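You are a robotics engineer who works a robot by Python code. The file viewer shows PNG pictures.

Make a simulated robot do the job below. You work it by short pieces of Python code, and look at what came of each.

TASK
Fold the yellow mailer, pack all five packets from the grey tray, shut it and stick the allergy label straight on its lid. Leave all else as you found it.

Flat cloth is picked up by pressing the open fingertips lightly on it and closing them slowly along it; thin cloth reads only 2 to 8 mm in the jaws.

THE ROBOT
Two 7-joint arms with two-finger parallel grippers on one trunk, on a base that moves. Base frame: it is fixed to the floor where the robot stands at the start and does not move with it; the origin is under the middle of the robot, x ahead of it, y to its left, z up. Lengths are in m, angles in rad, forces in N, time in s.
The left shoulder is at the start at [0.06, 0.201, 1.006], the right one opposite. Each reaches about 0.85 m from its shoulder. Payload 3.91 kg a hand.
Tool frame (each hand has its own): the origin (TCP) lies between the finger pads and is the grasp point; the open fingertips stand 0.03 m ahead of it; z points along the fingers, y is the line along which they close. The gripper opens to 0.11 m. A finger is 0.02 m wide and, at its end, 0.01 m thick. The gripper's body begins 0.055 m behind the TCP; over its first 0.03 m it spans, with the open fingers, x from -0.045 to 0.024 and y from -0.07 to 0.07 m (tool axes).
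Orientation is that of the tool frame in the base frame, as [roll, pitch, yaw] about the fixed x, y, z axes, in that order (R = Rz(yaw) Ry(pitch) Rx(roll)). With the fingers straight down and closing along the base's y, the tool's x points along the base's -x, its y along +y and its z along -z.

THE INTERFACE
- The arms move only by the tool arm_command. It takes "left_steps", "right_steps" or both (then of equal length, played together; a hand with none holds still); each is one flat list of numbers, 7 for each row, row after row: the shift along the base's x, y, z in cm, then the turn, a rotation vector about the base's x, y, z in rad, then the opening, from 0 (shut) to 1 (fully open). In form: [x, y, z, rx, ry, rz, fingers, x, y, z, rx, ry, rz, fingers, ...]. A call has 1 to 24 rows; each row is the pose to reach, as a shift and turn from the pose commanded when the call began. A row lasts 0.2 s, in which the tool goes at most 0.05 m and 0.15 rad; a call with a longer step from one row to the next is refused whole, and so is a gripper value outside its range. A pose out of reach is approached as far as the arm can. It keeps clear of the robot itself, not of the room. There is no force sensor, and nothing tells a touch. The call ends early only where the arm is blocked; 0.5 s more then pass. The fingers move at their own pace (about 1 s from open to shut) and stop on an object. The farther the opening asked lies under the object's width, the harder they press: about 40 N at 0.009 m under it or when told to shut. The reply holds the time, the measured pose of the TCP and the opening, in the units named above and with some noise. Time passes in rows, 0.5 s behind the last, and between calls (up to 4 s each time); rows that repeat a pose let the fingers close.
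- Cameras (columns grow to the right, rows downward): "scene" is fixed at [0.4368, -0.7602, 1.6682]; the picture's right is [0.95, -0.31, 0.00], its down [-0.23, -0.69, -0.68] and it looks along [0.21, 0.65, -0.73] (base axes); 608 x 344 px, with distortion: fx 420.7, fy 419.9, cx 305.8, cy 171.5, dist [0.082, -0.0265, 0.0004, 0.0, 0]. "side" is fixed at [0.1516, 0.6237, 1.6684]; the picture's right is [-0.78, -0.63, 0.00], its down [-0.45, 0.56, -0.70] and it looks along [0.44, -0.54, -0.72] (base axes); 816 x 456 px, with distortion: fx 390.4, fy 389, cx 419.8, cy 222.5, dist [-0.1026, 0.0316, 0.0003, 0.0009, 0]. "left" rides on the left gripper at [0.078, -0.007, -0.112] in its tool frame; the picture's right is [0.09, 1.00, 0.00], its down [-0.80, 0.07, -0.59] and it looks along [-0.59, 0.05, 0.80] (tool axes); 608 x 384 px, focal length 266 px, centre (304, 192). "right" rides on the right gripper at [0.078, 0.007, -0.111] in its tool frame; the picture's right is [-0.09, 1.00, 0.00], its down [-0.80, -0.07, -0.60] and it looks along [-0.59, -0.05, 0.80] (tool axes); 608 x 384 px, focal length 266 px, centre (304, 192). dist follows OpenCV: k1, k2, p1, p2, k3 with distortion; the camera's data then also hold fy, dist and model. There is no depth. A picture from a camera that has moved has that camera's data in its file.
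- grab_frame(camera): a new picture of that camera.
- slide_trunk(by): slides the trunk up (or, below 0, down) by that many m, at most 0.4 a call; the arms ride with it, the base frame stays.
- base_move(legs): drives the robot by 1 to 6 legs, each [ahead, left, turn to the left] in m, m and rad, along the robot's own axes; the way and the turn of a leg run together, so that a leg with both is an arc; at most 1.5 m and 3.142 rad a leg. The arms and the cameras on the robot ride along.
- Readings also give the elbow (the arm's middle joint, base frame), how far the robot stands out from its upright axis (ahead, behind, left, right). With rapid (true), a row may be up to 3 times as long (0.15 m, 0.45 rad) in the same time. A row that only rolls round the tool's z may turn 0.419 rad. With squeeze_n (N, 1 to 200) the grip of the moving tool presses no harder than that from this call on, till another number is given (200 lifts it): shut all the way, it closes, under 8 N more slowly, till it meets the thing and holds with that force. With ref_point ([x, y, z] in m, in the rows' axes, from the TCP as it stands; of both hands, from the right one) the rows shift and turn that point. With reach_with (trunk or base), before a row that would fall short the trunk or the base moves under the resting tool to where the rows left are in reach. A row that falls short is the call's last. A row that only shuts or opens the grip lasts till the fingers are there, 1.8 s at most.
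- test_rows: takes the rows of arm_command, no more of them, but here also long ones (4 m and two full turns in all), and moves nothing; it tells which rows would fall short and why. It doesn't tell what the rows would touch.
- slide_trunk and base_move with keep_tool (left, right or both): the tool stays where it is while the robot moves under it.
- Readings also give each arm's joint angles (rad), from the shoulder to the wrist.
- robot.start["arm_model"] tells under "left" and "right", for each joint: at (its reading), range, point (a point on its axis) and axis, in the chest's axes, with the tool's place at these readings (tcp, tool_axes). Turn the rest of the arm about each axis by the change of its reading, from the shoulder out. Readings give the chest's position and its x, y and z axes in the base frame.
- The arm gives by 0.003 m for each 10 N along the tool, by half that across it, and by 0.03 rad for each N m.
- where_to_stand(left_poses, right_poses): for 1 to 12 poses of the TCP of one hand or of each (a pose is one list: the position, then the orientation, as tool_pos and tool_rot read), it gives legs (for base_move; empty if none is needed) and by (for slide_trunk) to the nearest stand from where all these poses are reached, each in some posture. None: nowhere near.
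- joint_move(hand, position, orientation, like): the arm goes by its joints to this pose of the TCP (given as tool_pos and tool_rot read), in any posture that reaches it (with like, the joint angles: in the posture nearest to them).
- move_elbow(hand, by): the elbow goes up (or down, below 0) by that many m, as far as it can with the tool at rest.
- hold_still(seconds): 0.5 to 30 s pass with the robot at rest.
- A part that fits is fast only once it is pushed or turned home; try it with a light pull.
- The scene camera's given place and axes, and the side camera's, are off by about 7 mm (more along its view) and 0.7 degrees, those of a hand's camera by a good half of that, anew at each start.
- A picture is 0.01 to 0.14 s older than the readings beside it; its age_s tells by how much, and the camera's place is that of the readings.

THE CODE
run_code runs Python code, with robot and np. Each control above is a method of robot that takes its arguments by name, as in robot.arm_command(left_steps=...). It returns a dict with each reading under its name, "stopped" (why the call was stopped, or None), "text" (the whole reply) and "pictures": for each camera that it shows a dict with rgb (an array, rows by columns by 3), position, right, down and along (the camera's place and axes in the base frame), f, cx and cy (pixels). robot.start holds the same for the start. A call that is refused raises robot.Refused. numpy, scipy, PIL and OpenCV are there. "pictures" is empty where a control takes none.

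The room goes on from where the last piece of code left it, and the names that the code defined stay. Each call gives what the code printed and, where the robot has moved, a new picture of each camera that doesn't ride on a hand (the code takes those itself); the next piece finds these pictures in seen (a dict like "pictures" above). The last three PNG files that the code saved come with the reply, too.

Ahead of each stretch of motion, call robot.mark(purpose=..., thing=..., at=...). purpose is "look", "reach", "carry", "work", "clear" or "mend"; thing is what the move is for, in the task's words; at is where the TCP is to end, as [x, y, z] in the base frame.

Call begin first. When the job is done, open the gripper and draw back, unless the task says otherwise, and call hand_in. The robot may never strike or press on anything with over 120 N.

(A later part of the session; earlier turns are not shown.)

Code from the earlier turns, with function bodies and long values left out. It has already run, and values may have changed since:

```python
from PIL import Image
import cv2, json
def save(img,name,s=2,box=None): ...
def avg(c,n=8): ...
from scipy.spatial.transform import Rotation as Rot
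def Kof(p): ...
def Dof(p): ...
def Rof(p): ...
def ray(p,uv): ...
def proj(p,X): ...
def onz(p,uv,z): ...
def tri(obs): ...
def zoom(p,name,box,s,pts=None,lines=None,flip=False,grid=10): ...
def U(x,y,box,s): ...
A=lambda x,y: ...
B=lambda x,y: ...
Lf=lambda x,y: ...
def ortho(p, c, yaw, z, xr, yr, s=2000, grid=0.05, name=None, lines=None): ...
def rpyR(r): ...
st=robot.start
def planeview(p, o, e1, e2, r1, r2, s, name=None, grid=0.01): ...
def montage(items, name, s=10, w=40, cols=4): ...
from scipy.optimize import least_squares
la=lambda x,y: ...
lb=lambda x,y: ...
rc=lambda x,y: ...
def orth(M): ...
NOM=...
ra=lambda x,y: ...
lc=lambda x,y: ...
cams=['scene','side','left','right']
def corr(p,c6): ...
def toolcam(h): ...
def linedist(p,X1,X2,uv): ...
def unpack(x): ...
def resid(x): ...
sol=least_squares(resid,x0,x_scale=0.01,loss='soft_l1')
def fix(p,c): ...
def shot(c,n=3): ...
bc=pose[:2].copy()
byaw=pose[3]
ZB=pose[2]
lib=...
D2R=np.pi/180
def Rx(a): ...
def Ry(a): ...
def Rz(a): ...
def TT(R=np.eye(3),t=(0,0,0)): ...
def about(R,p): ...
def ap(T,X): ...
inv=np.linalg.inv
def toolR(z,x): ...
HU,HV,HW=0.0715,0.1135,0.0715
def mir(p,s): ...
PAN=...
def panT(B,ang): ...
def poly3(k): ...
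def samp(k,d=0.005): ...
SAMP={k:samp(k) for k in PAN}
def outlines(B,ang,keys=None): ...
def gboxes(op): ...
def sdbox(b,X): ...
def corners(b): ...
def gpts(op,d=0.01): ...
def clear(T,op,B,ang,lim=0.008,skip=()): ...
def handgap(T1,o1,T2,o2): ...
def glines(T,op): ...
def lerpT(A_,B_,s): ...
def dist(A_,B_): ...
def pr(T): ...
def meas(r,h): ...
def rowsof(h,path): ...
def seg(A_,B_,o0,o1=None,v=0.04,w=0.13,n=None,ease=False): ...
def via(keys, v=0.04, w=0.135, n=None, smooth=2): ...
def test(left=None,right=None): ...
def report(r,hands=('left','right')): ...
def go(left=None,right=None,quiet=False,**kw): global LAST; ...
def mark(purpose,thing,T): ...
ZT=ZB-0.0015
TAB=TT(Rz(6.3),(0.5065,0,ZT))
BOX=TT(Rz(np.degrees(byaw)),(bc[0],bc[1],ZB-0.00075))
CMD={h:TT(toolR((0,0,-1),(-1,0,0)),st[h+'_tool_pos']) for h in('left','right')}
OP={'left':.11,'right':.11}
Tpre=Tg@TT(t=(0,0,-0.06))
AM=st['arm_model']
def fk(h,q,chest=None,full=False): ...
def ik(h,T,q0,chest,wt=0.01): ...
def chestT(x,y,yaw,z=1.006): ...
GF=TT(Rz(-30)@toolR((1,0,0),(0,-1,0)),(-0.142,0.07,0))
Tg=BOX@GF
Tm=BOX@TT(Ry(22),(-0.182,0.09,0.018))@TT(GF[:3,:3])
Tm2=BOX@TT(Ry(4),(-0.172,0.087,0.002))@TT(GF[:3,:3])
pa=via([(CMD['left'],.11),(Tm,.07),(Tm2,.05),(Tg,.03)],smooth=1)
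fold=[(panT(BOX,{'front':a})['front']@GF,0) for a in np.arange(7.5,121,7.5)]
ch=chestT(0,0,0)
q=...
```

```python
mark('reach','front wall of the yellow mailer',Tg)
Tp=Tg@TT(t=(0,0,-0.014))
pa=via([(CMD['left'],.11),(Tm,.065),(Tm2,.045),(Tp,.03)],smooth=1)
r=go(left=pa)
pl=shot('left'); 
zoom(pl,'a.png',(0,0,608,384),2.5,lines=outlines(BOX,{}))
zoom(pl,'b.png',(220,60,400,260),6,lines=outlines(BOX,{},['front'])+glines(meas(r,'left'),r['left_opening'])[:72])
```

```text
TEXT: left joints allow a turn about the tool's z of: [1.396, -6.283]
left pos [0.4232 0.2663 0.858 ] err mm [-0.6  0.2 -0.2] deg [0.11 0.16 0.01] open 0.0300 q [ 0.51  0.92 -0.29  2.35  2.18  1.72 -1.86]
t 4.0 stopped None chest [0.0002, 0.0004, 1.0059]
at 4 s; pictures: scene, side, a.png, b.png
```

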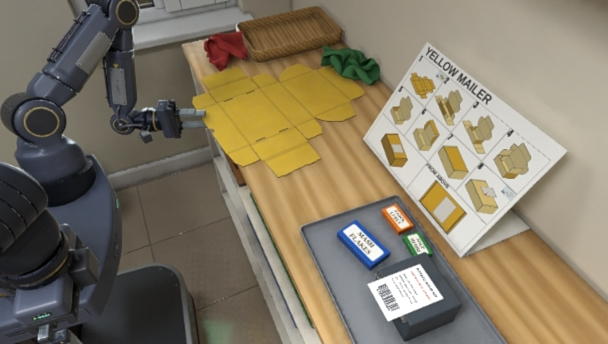

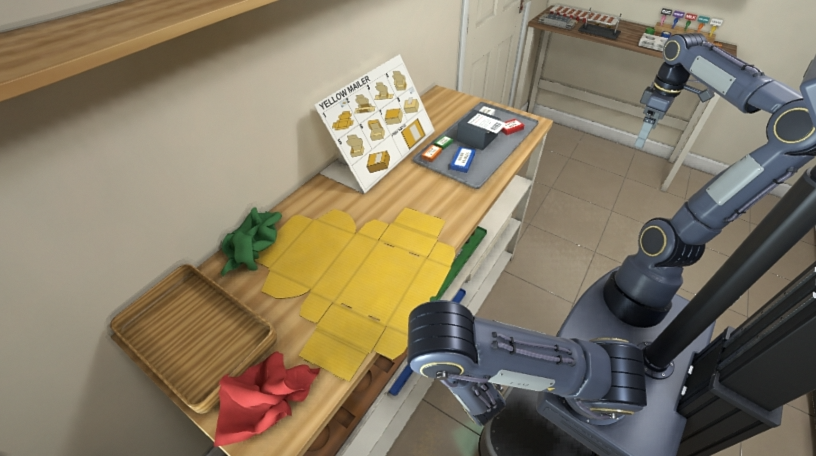

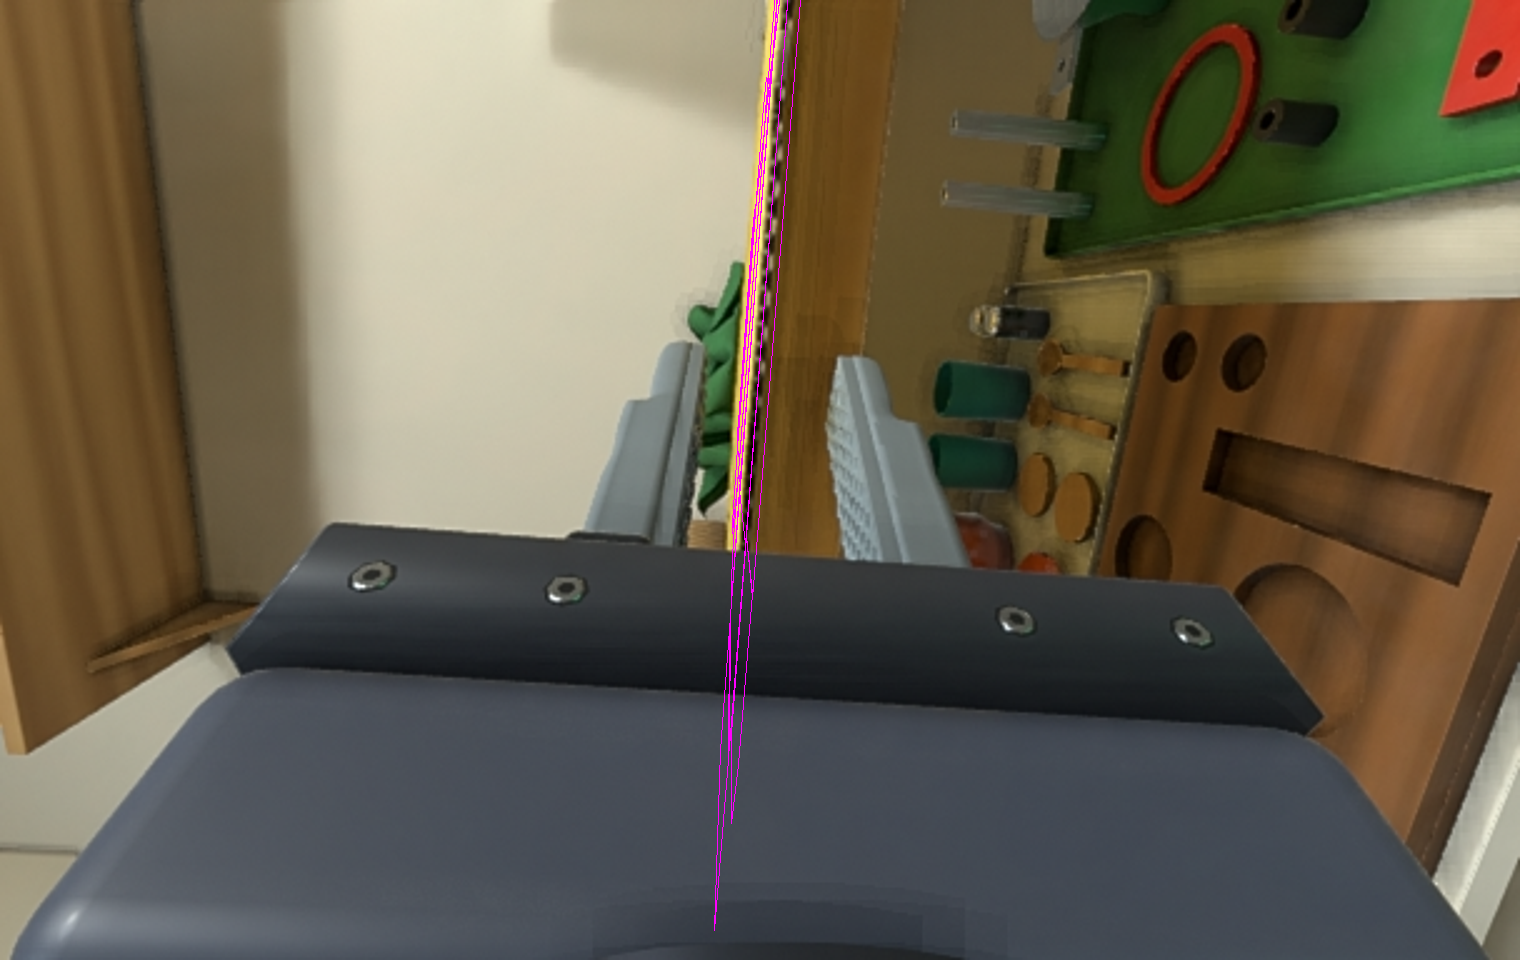

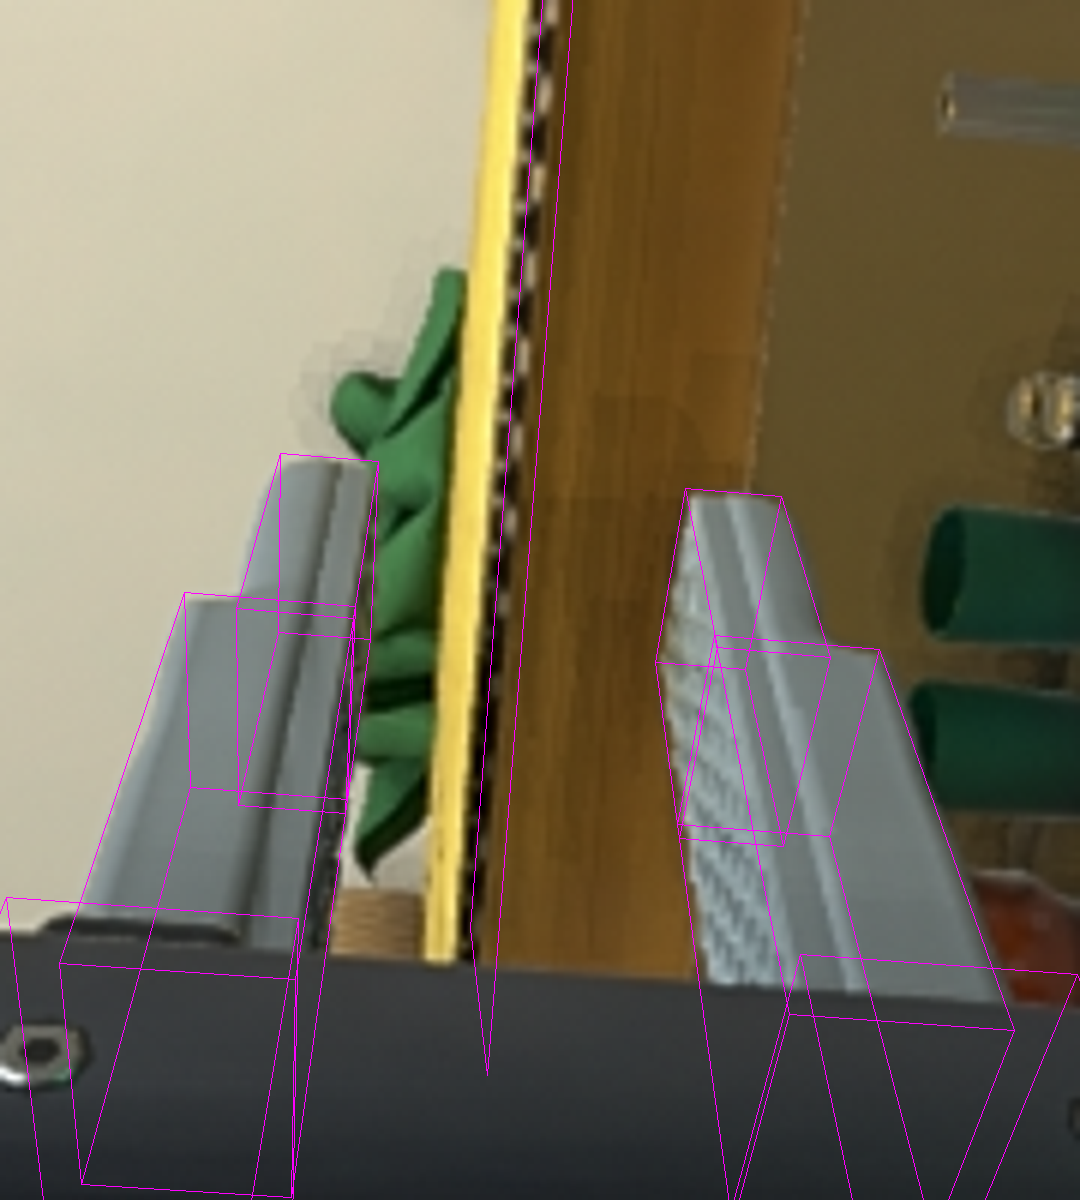

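```python
def resid2(x): return np.r_[resid(x),[(x[26]-0.8608)/0.001]*4]
sol=least_squares(resid2,sol.x,x_scale=0.01,loss='soft_l1'); C,pose,f,g=unpack(sol.x); CAL=dict(C); print(pose,np.degrees(pose[3]))
for c in cams: print(c,CAL[c])
P1={c:avg(c,6) for c in('scene','side')}
ZM=0.8601; ZT=ZM-0.0008
TAB=TT(Rz(6.3),(0.5055,0,ZT))
BOX=TT(Rz(np.degrees(pose[3])),(pose[0],pose[1],ZM))
Tg=BOX@GF
r=go(left=[(Tg,.02),(Tg,0.0),(Tg,0.0)],squeeze_n=30)
pl=shot('left'); zoom(pl,'b.png',(220,60,400,260),5)
```

```text
[0.5911 0.2275 0.8607 0.2401] 13.75912132849695
scene [ 0.0001 -0.0002 -0.0045  0.0028  0.0079 -0.0019]
side [-0.0001 -0.0003  0.0058  0.0041 -0.003   0.0063]
left [-0.0017  0.0022 -0.0008 -0.0028  0.0007  0.0048]
right [ 0.0043 -0.0018  0.0007  0.0049 -0.007   0.0048]
TEXT: left joints allow a turn about the tool's z of: [1.396, -6.283]
left pos [0.4353 0.2614 0.8617] err mm [-1.2 -0.3  1.6] deg [-0.02  0.14  0.19] open 0.0023 q [ 0.48  0.9  -0.27  2.33  2.22  1.69 -1.84]
t 5.7 stopped None chest [0.0003, 0.0004, 1.0059]
at 6 s; pictures: scene, side, b.png
```

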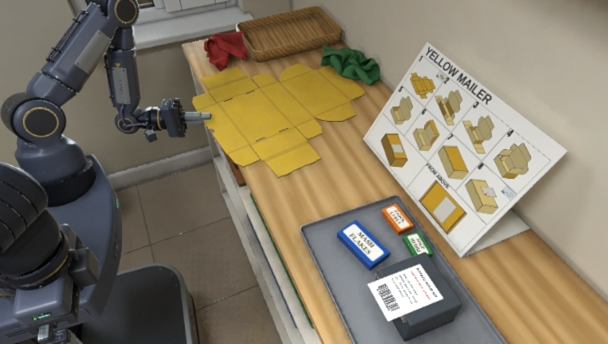

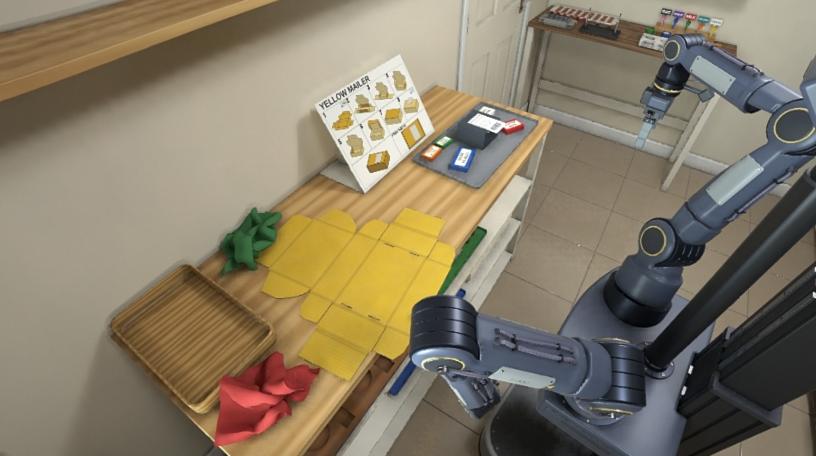

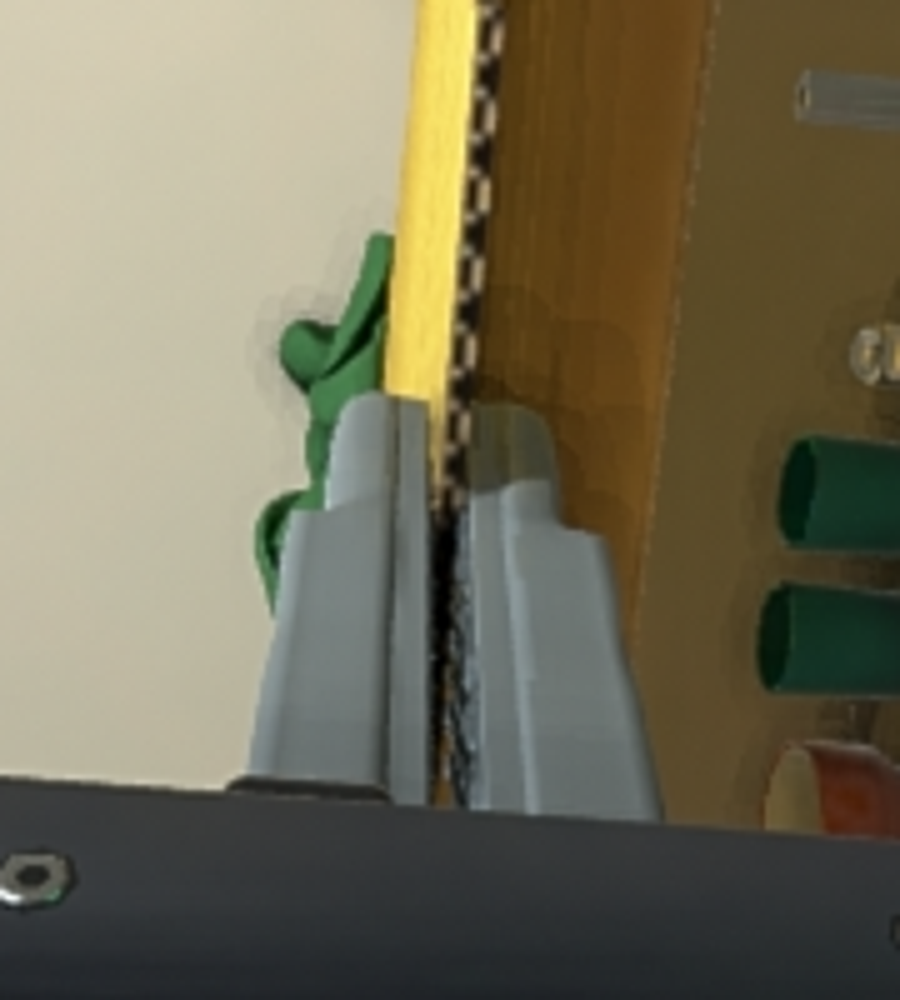

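```python
def camtool(h,p=None):
    p=p or robot.grab_frame(camera=h)['pictures'][h]
    Tc=TT(orth(Rof(p)).T,p['position']); t,R=NOM[h]; return Tc@inv(TT(R.T,t))
print(pr(camtool('left')),pr(meas(r,'left')),pr(CMD['left']))
print(pr(camtool('right')),pr(meas(r,'right')),pr(CMD['right']))
print(r['text'])
```

```text
[0.4377, 0.2627, 0.8606, -1.5727, -0.0015, -1.8523] [0.4353, 0.2614, 0.8617, -1.573, -0.001, -1.851] [0.4365, 0.2617, 0.8601, -1.5708, 0.0, -1.8543]
[0.2307, -0.4266, 1.1396, 3.141, -0.0022, -3.141] [0.2308, -0.4261, 1.1398, -3.141, -0.002, -3.141] [0.2306, -0.4265, 1.1397, 3.1416, 0.0, 3.1416]
t: 5.7
left_tool_pos: [0.4353, 0.2614, 0.8617]
left_tool_rot: [-1.573, -0.001, -1.851]
left_opening: 0.0023
left_joint angles: [0.48, 0.902, -0.267, 2.332, 2.222, 1.686, -1.84]
left_elbow: [0.2962, 0.3902, 1.1589]
right_tool_pos: [0.2308, -0.4261, 1.1398]
right_tool_rot: [-3.141, -0.002, -3.141]
right_opening: 0.1101
right_joint angles: [0.698, -0.328, 0.117, 1.648, -0.253, 1.621, -0.621]
right_elbow: [-0.0222, -0.2476, 1.3312]
left joints allow a turn about the tool's z of: [1.396, -6.283]
trunk travel left (down, up): [-0.45, 0.14]
robot x, y, heading: [0.0025, 0.0005, 0.002]
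stands out: [0.467, 0.287, 0.462, 0.497]
chest position: [0.0003, 0.0004, 1.0059]
chest axes: [[1.0, 0.0, -0.0009], [0.0, 1.0, 0.0], [0.0009, 0.0, 1.0]]
at 6 s; pictures: none, as the robot has not moved
```

```python
Bx=TT(t=(0,0,0.0008))@BOX
fold=[(panT(Bx,{'front':a})['front']@GF,0) for a in np.linspace(0,90,14)[1:]]
mark('work','front wall of the yellow mailer',fold[-1][0])
r=go(left=fold)
ANG={'front':90}
def look(cs=('scene','side'),B=None,ang=None,n=3):
    return {c:shot(c,n) for c in cs}
Q=look(('scene','side','left'))
zoom(Q['scene'],'a.png',(160,30,400,200),6,lines=outlines(BOX,ANG))
zoom(Q['side'],'b.png',(250,190,490,400),6,lines=outlines(BOX,ANG))
zoom(Q['left'],'c.png',(0,0,608,384),2.5,lines=outlines(BOX,ANG))
```

```text
TEXT: left joints allow a turn about the tool's z of: [5.236, -2.094]
left pos [0.5045 0.2785 0.9328] err mm [-0.5  0.   1.4] deg [ 0.51 -0.01 -0.18] open 0.0023 q [-0.06  0.54 -0.52  1.54  0.5   1.12  1.18]
t 8.7 stopped None chest [0.0006, 0.0002, 1.0059]
at 9 s; pictures: scene, side, a.png, b.png, c.png
```

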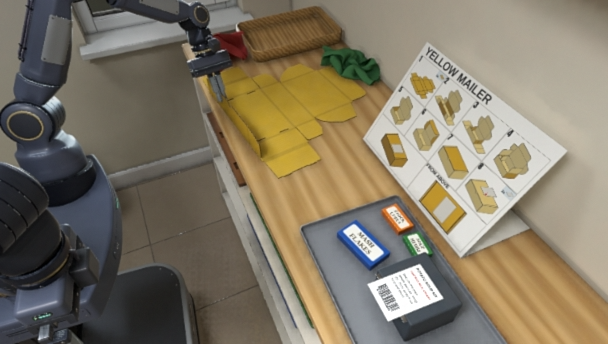

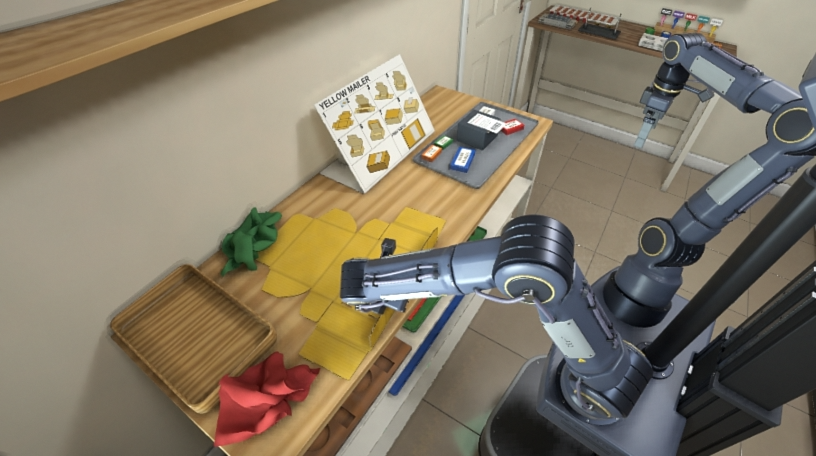

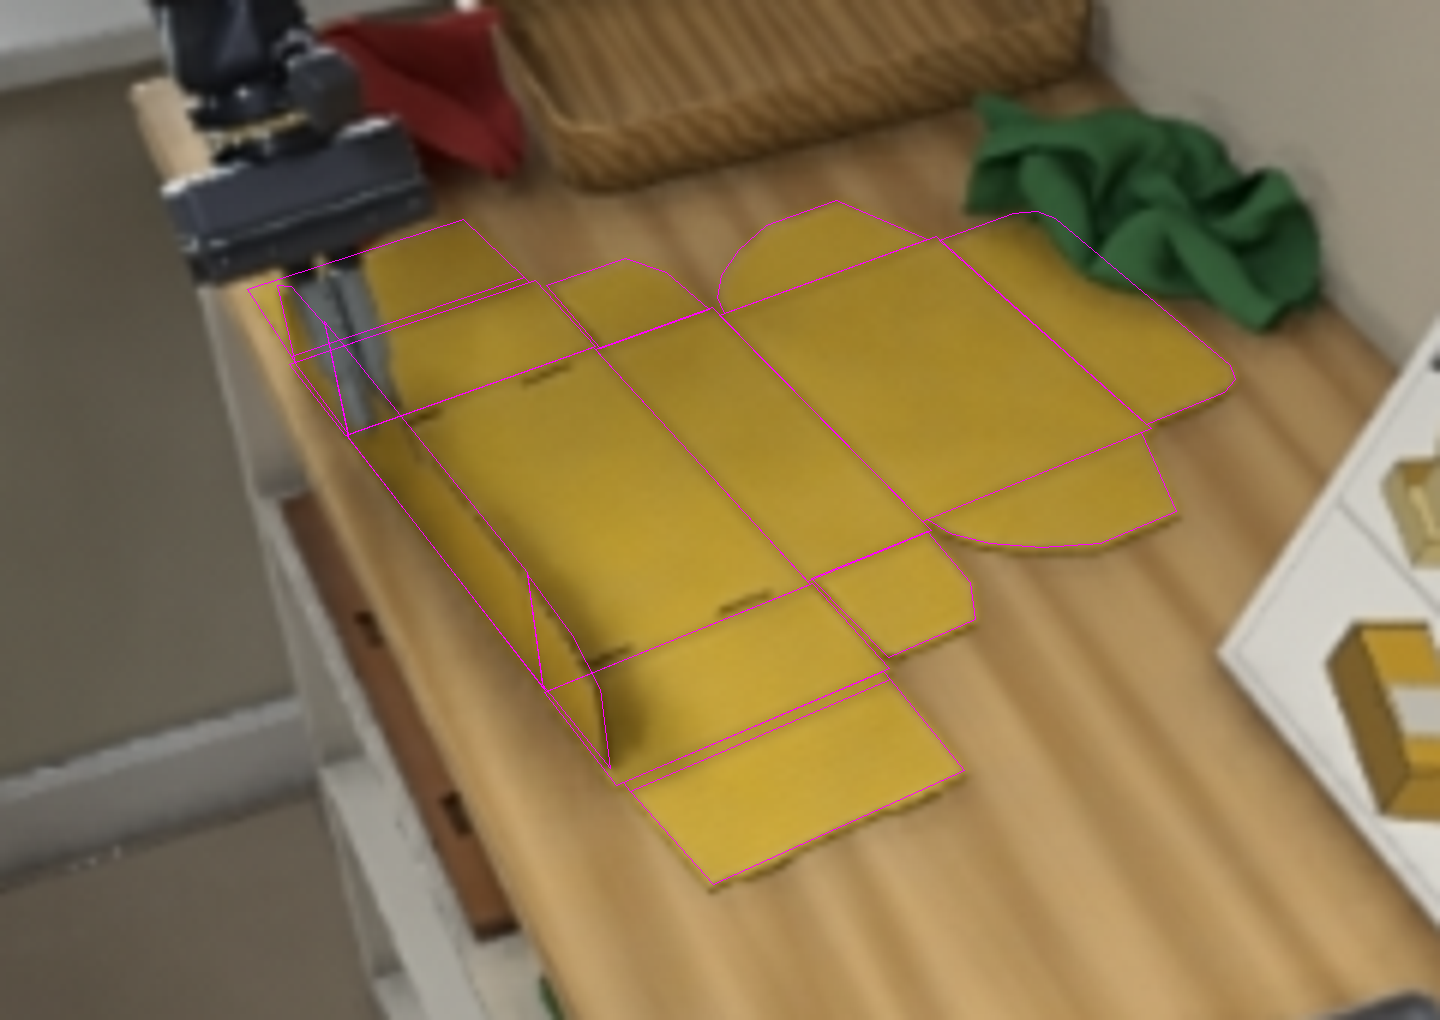

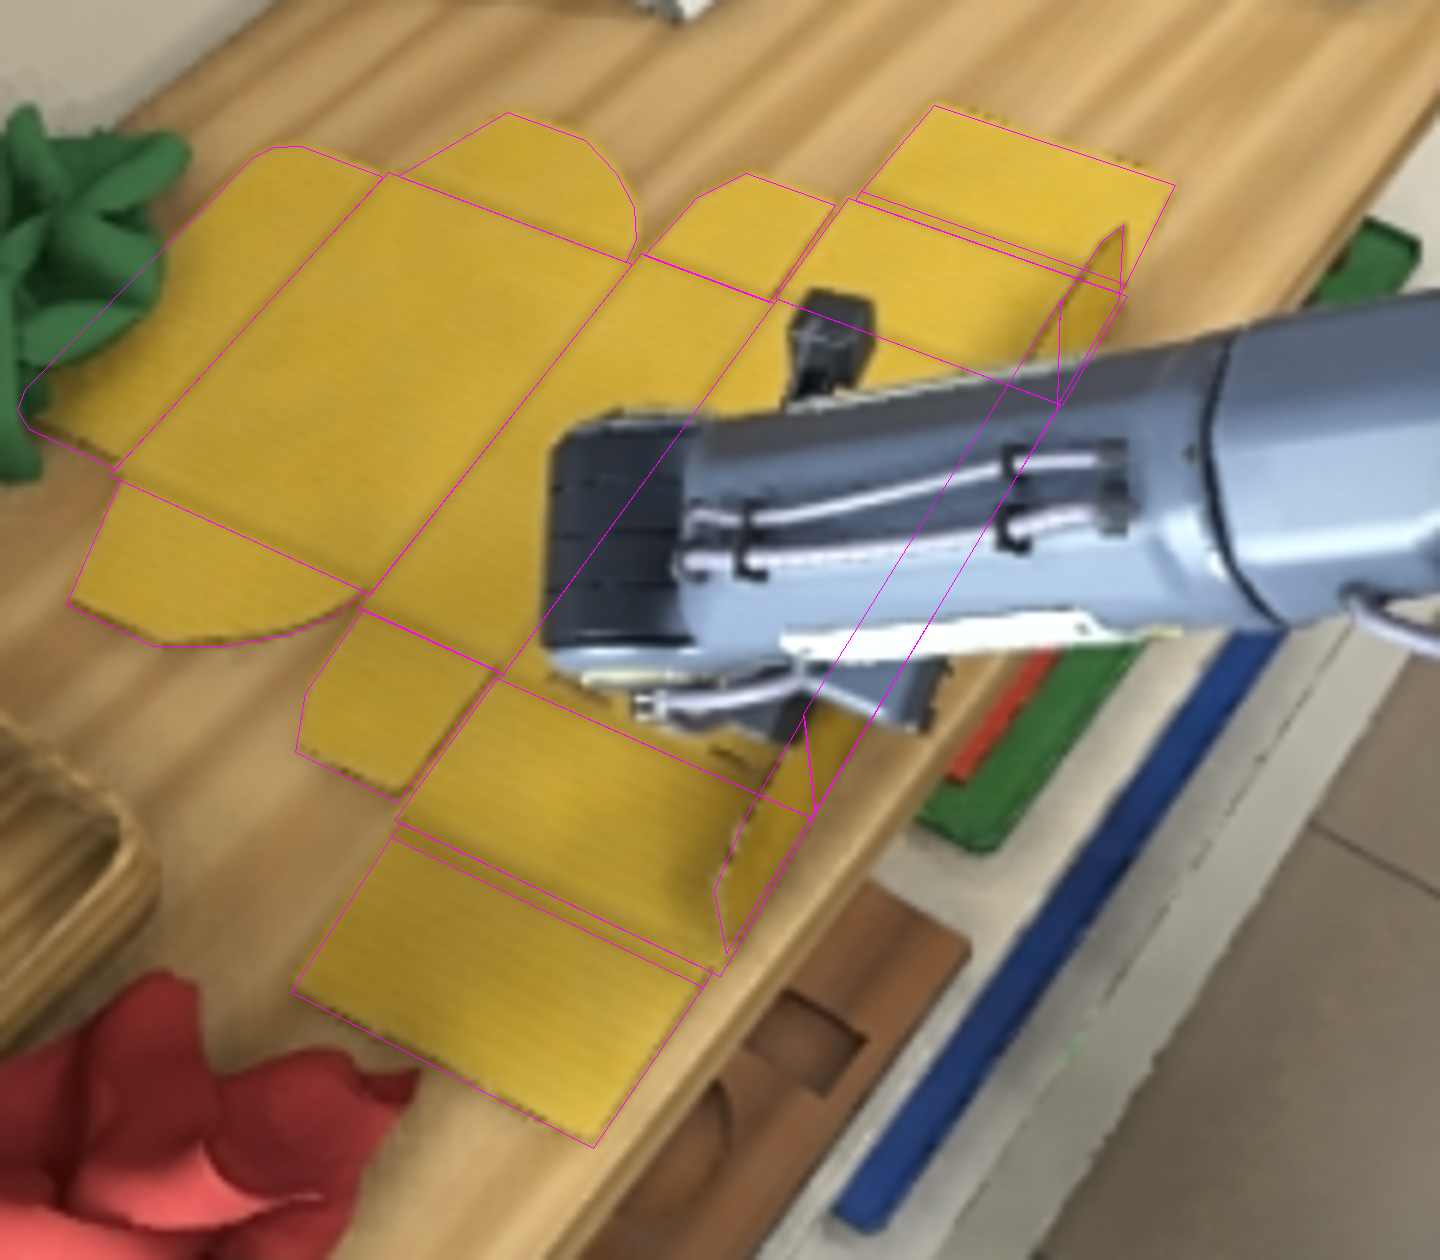

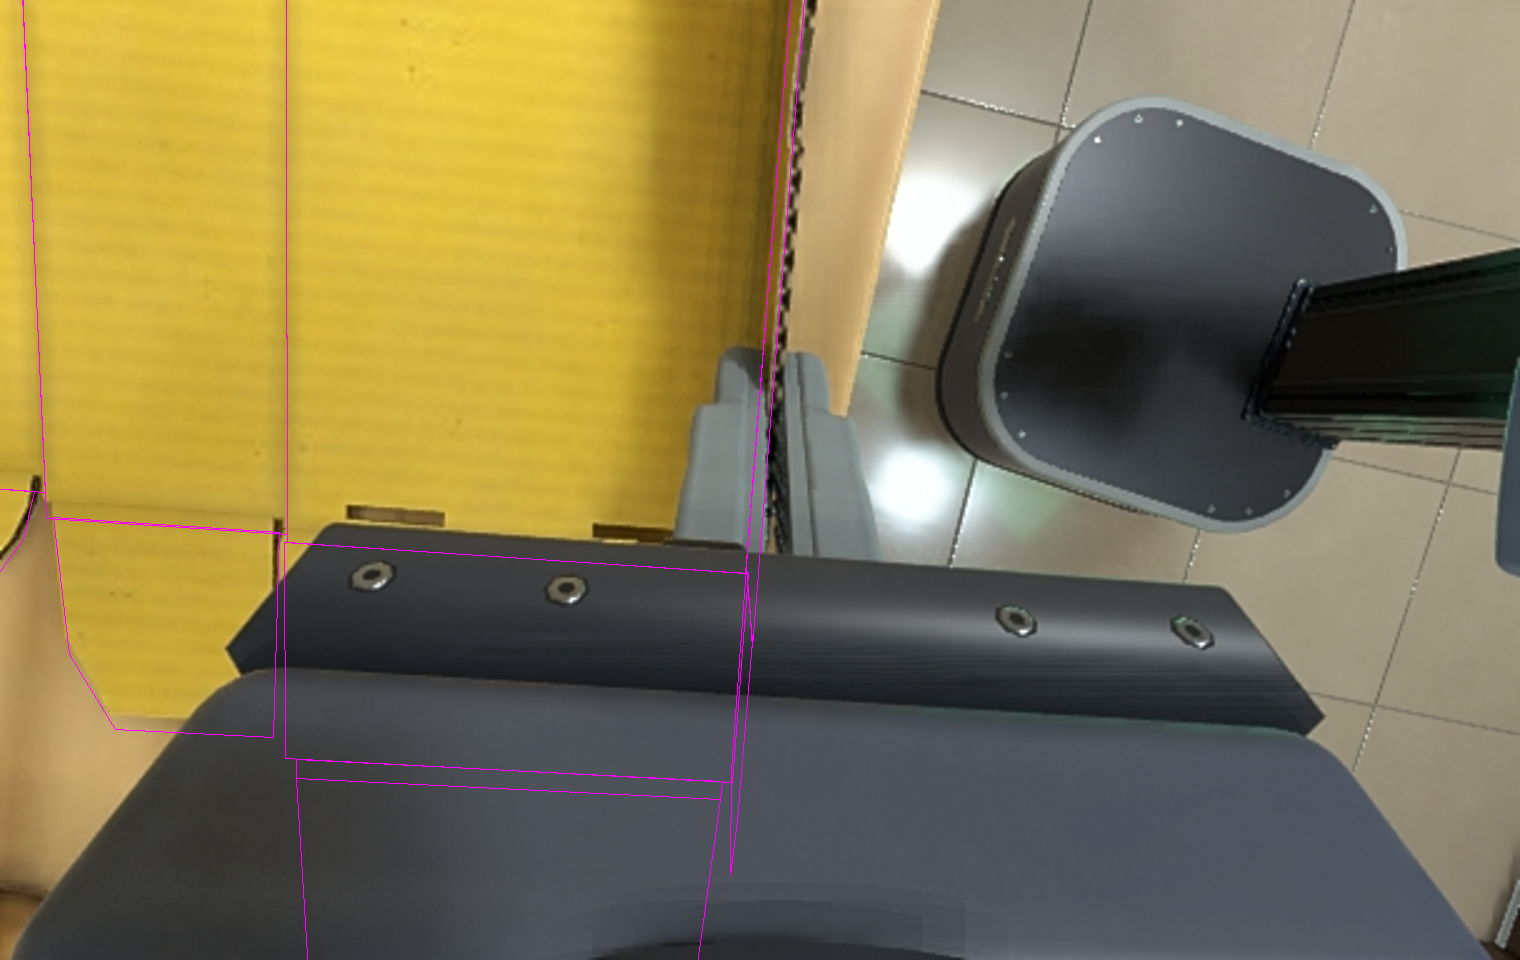

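```python
def holdF(B,a=90): return panT(B,{'front':a})['front']@GF
up=TT(t=(0,0,0.0015))
BOX1=TAB@TT(t=(0.07,0.135,0.0008))
Bmid=BOX@TT(t=(-0.03,-0.012,0))
pa=via([(CMD['left'],0),(holdF(up@Bmid),0),(holdF(up@BOX1),0)],v=0.018,w=0.03,smooth=1)
print(len(pa),test(left=pa))
mark('carry','yellow mailer',pa[-1][0])
r=go(left=pa)
BOX=BOX1
Q=look(('scene','side'))
zoom(Q['scene'],'a.png',(160,30,420,230),6,lines=outlines(BOX,ANG))
zoom(Q['side'],'b.png',(215,170,490,400),5,lines=outlines(BOX,ANG))
```

```text
6 every row is in reach
TEXT: left joints allow a turn about the tool's z of: [5.411, -2.269]
left pos [0.4808 0.2044 0.9345] err mm [-0.7  0.8  2.4] deg [ 0.16 -0.11  0.18] open 0.0023 q [-0.2   0.5  -0.47  1.68  0.46  1.03  1.21]
t 10.7 stopped None chest [0.0004, 0.0001, 1.0059]
at 11 s; pictures: scene, side, a.png, b.png
```

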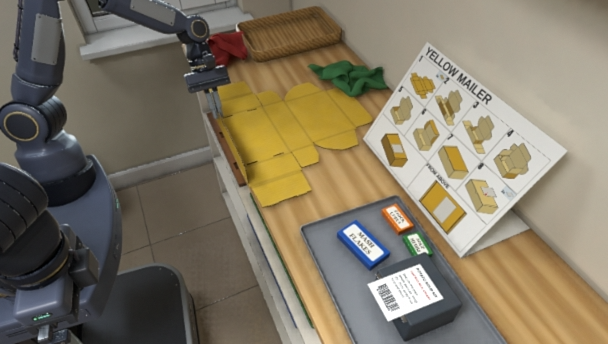

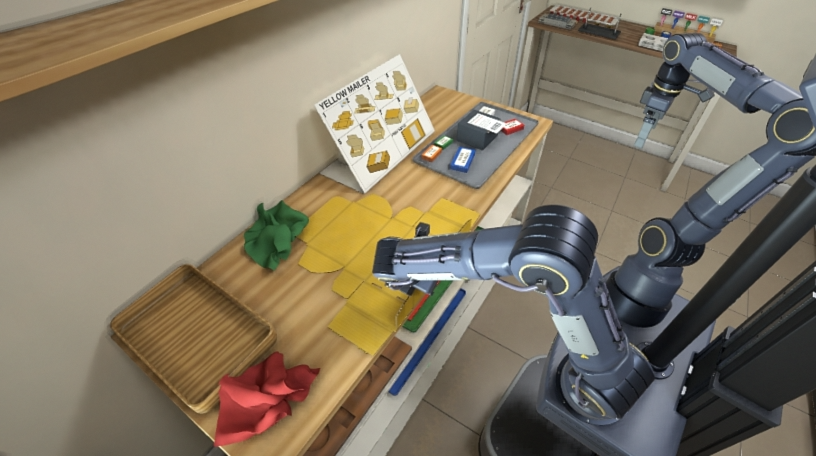

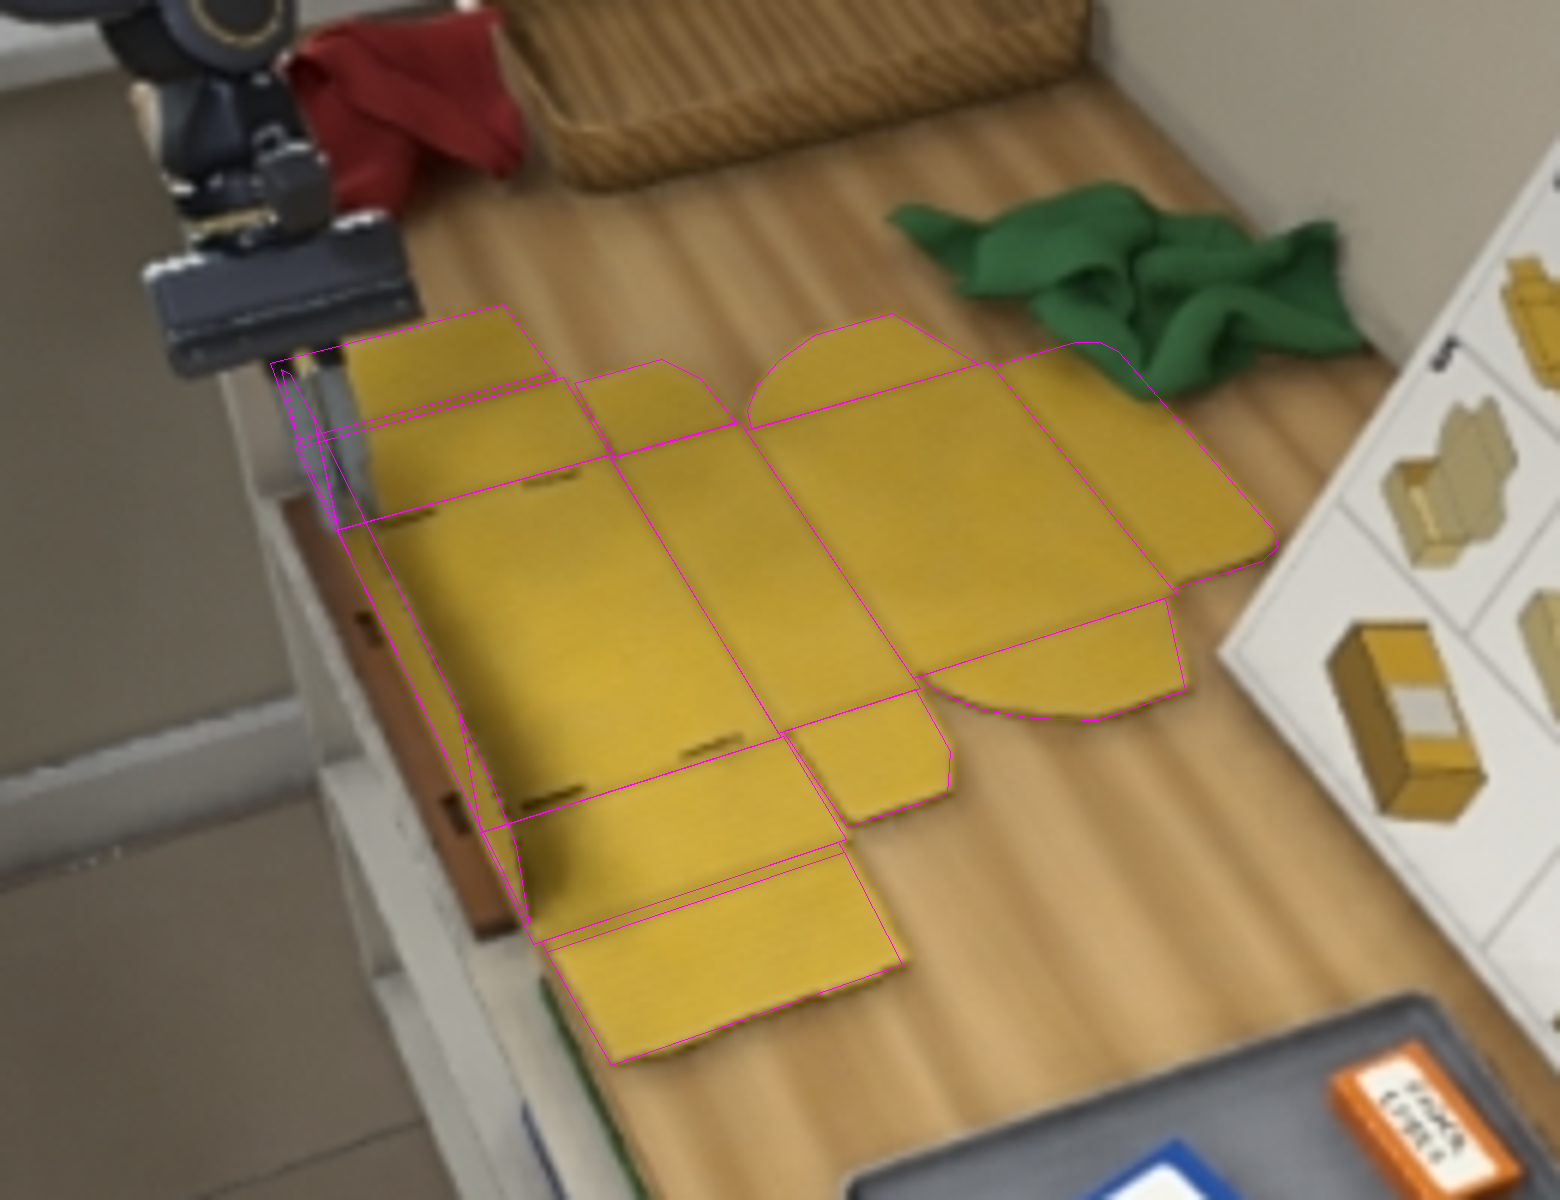

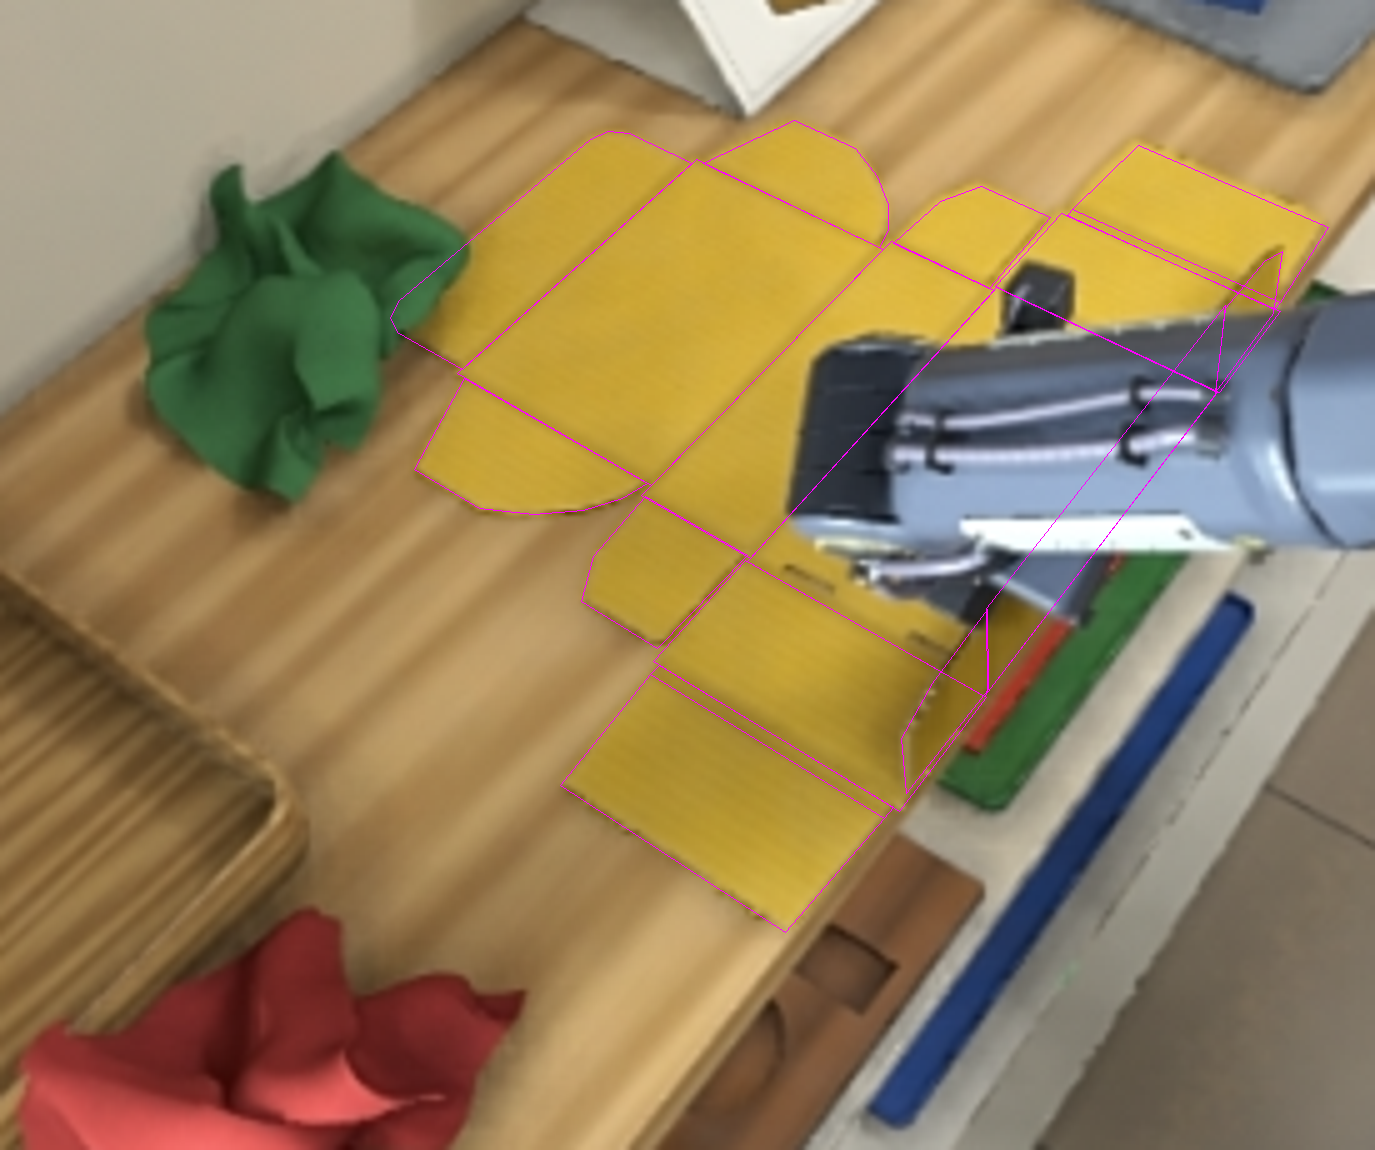

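```python
Qa={c:fix(P1[c],c) for c in('scene','side')}
Qb=look(('scene','side'),n=8)
def side_by(ims,name):
    W=sum(i.width for i in ims); H=max(i.height for i in ims); M=Image.new('RGB',(W,H)); x=0
    for i in ims: M.paste(i,(x,0)); x+=i.width
    M.save(name)
for c,n in(('scene','a.png'),('side','b.png')):
    side_by([ortho(q[c],(0,0),0,0.875,(0.8,1.1),(0.15,0.55),2200,0.05) for q in(Qa,Qb)],n)
def crop(p,box,s): 
    im=Image.fromarray(p['rgb']).crop(box); return im.resize((int(im.width*s),int(im.height*s)),Image.BICUBIC)
M=Image.new('RGB',(1700,1500))
M.paste(crop(Qa['scene'],(300,40,400,105),8.5),(0,0)); M.paste(crop(Qb['scene'],(300,40,400,105),8.5),(850,0))
M.paste(crop(Qa['side'],(210,190,315,290),8),(0,600)); M.paste(crop(Qb['side'],(210,190,315,290),8),(850,600)); M.save('c.png')
```

```text
at 11 s; pictures: a.png, b.png, c.png
```

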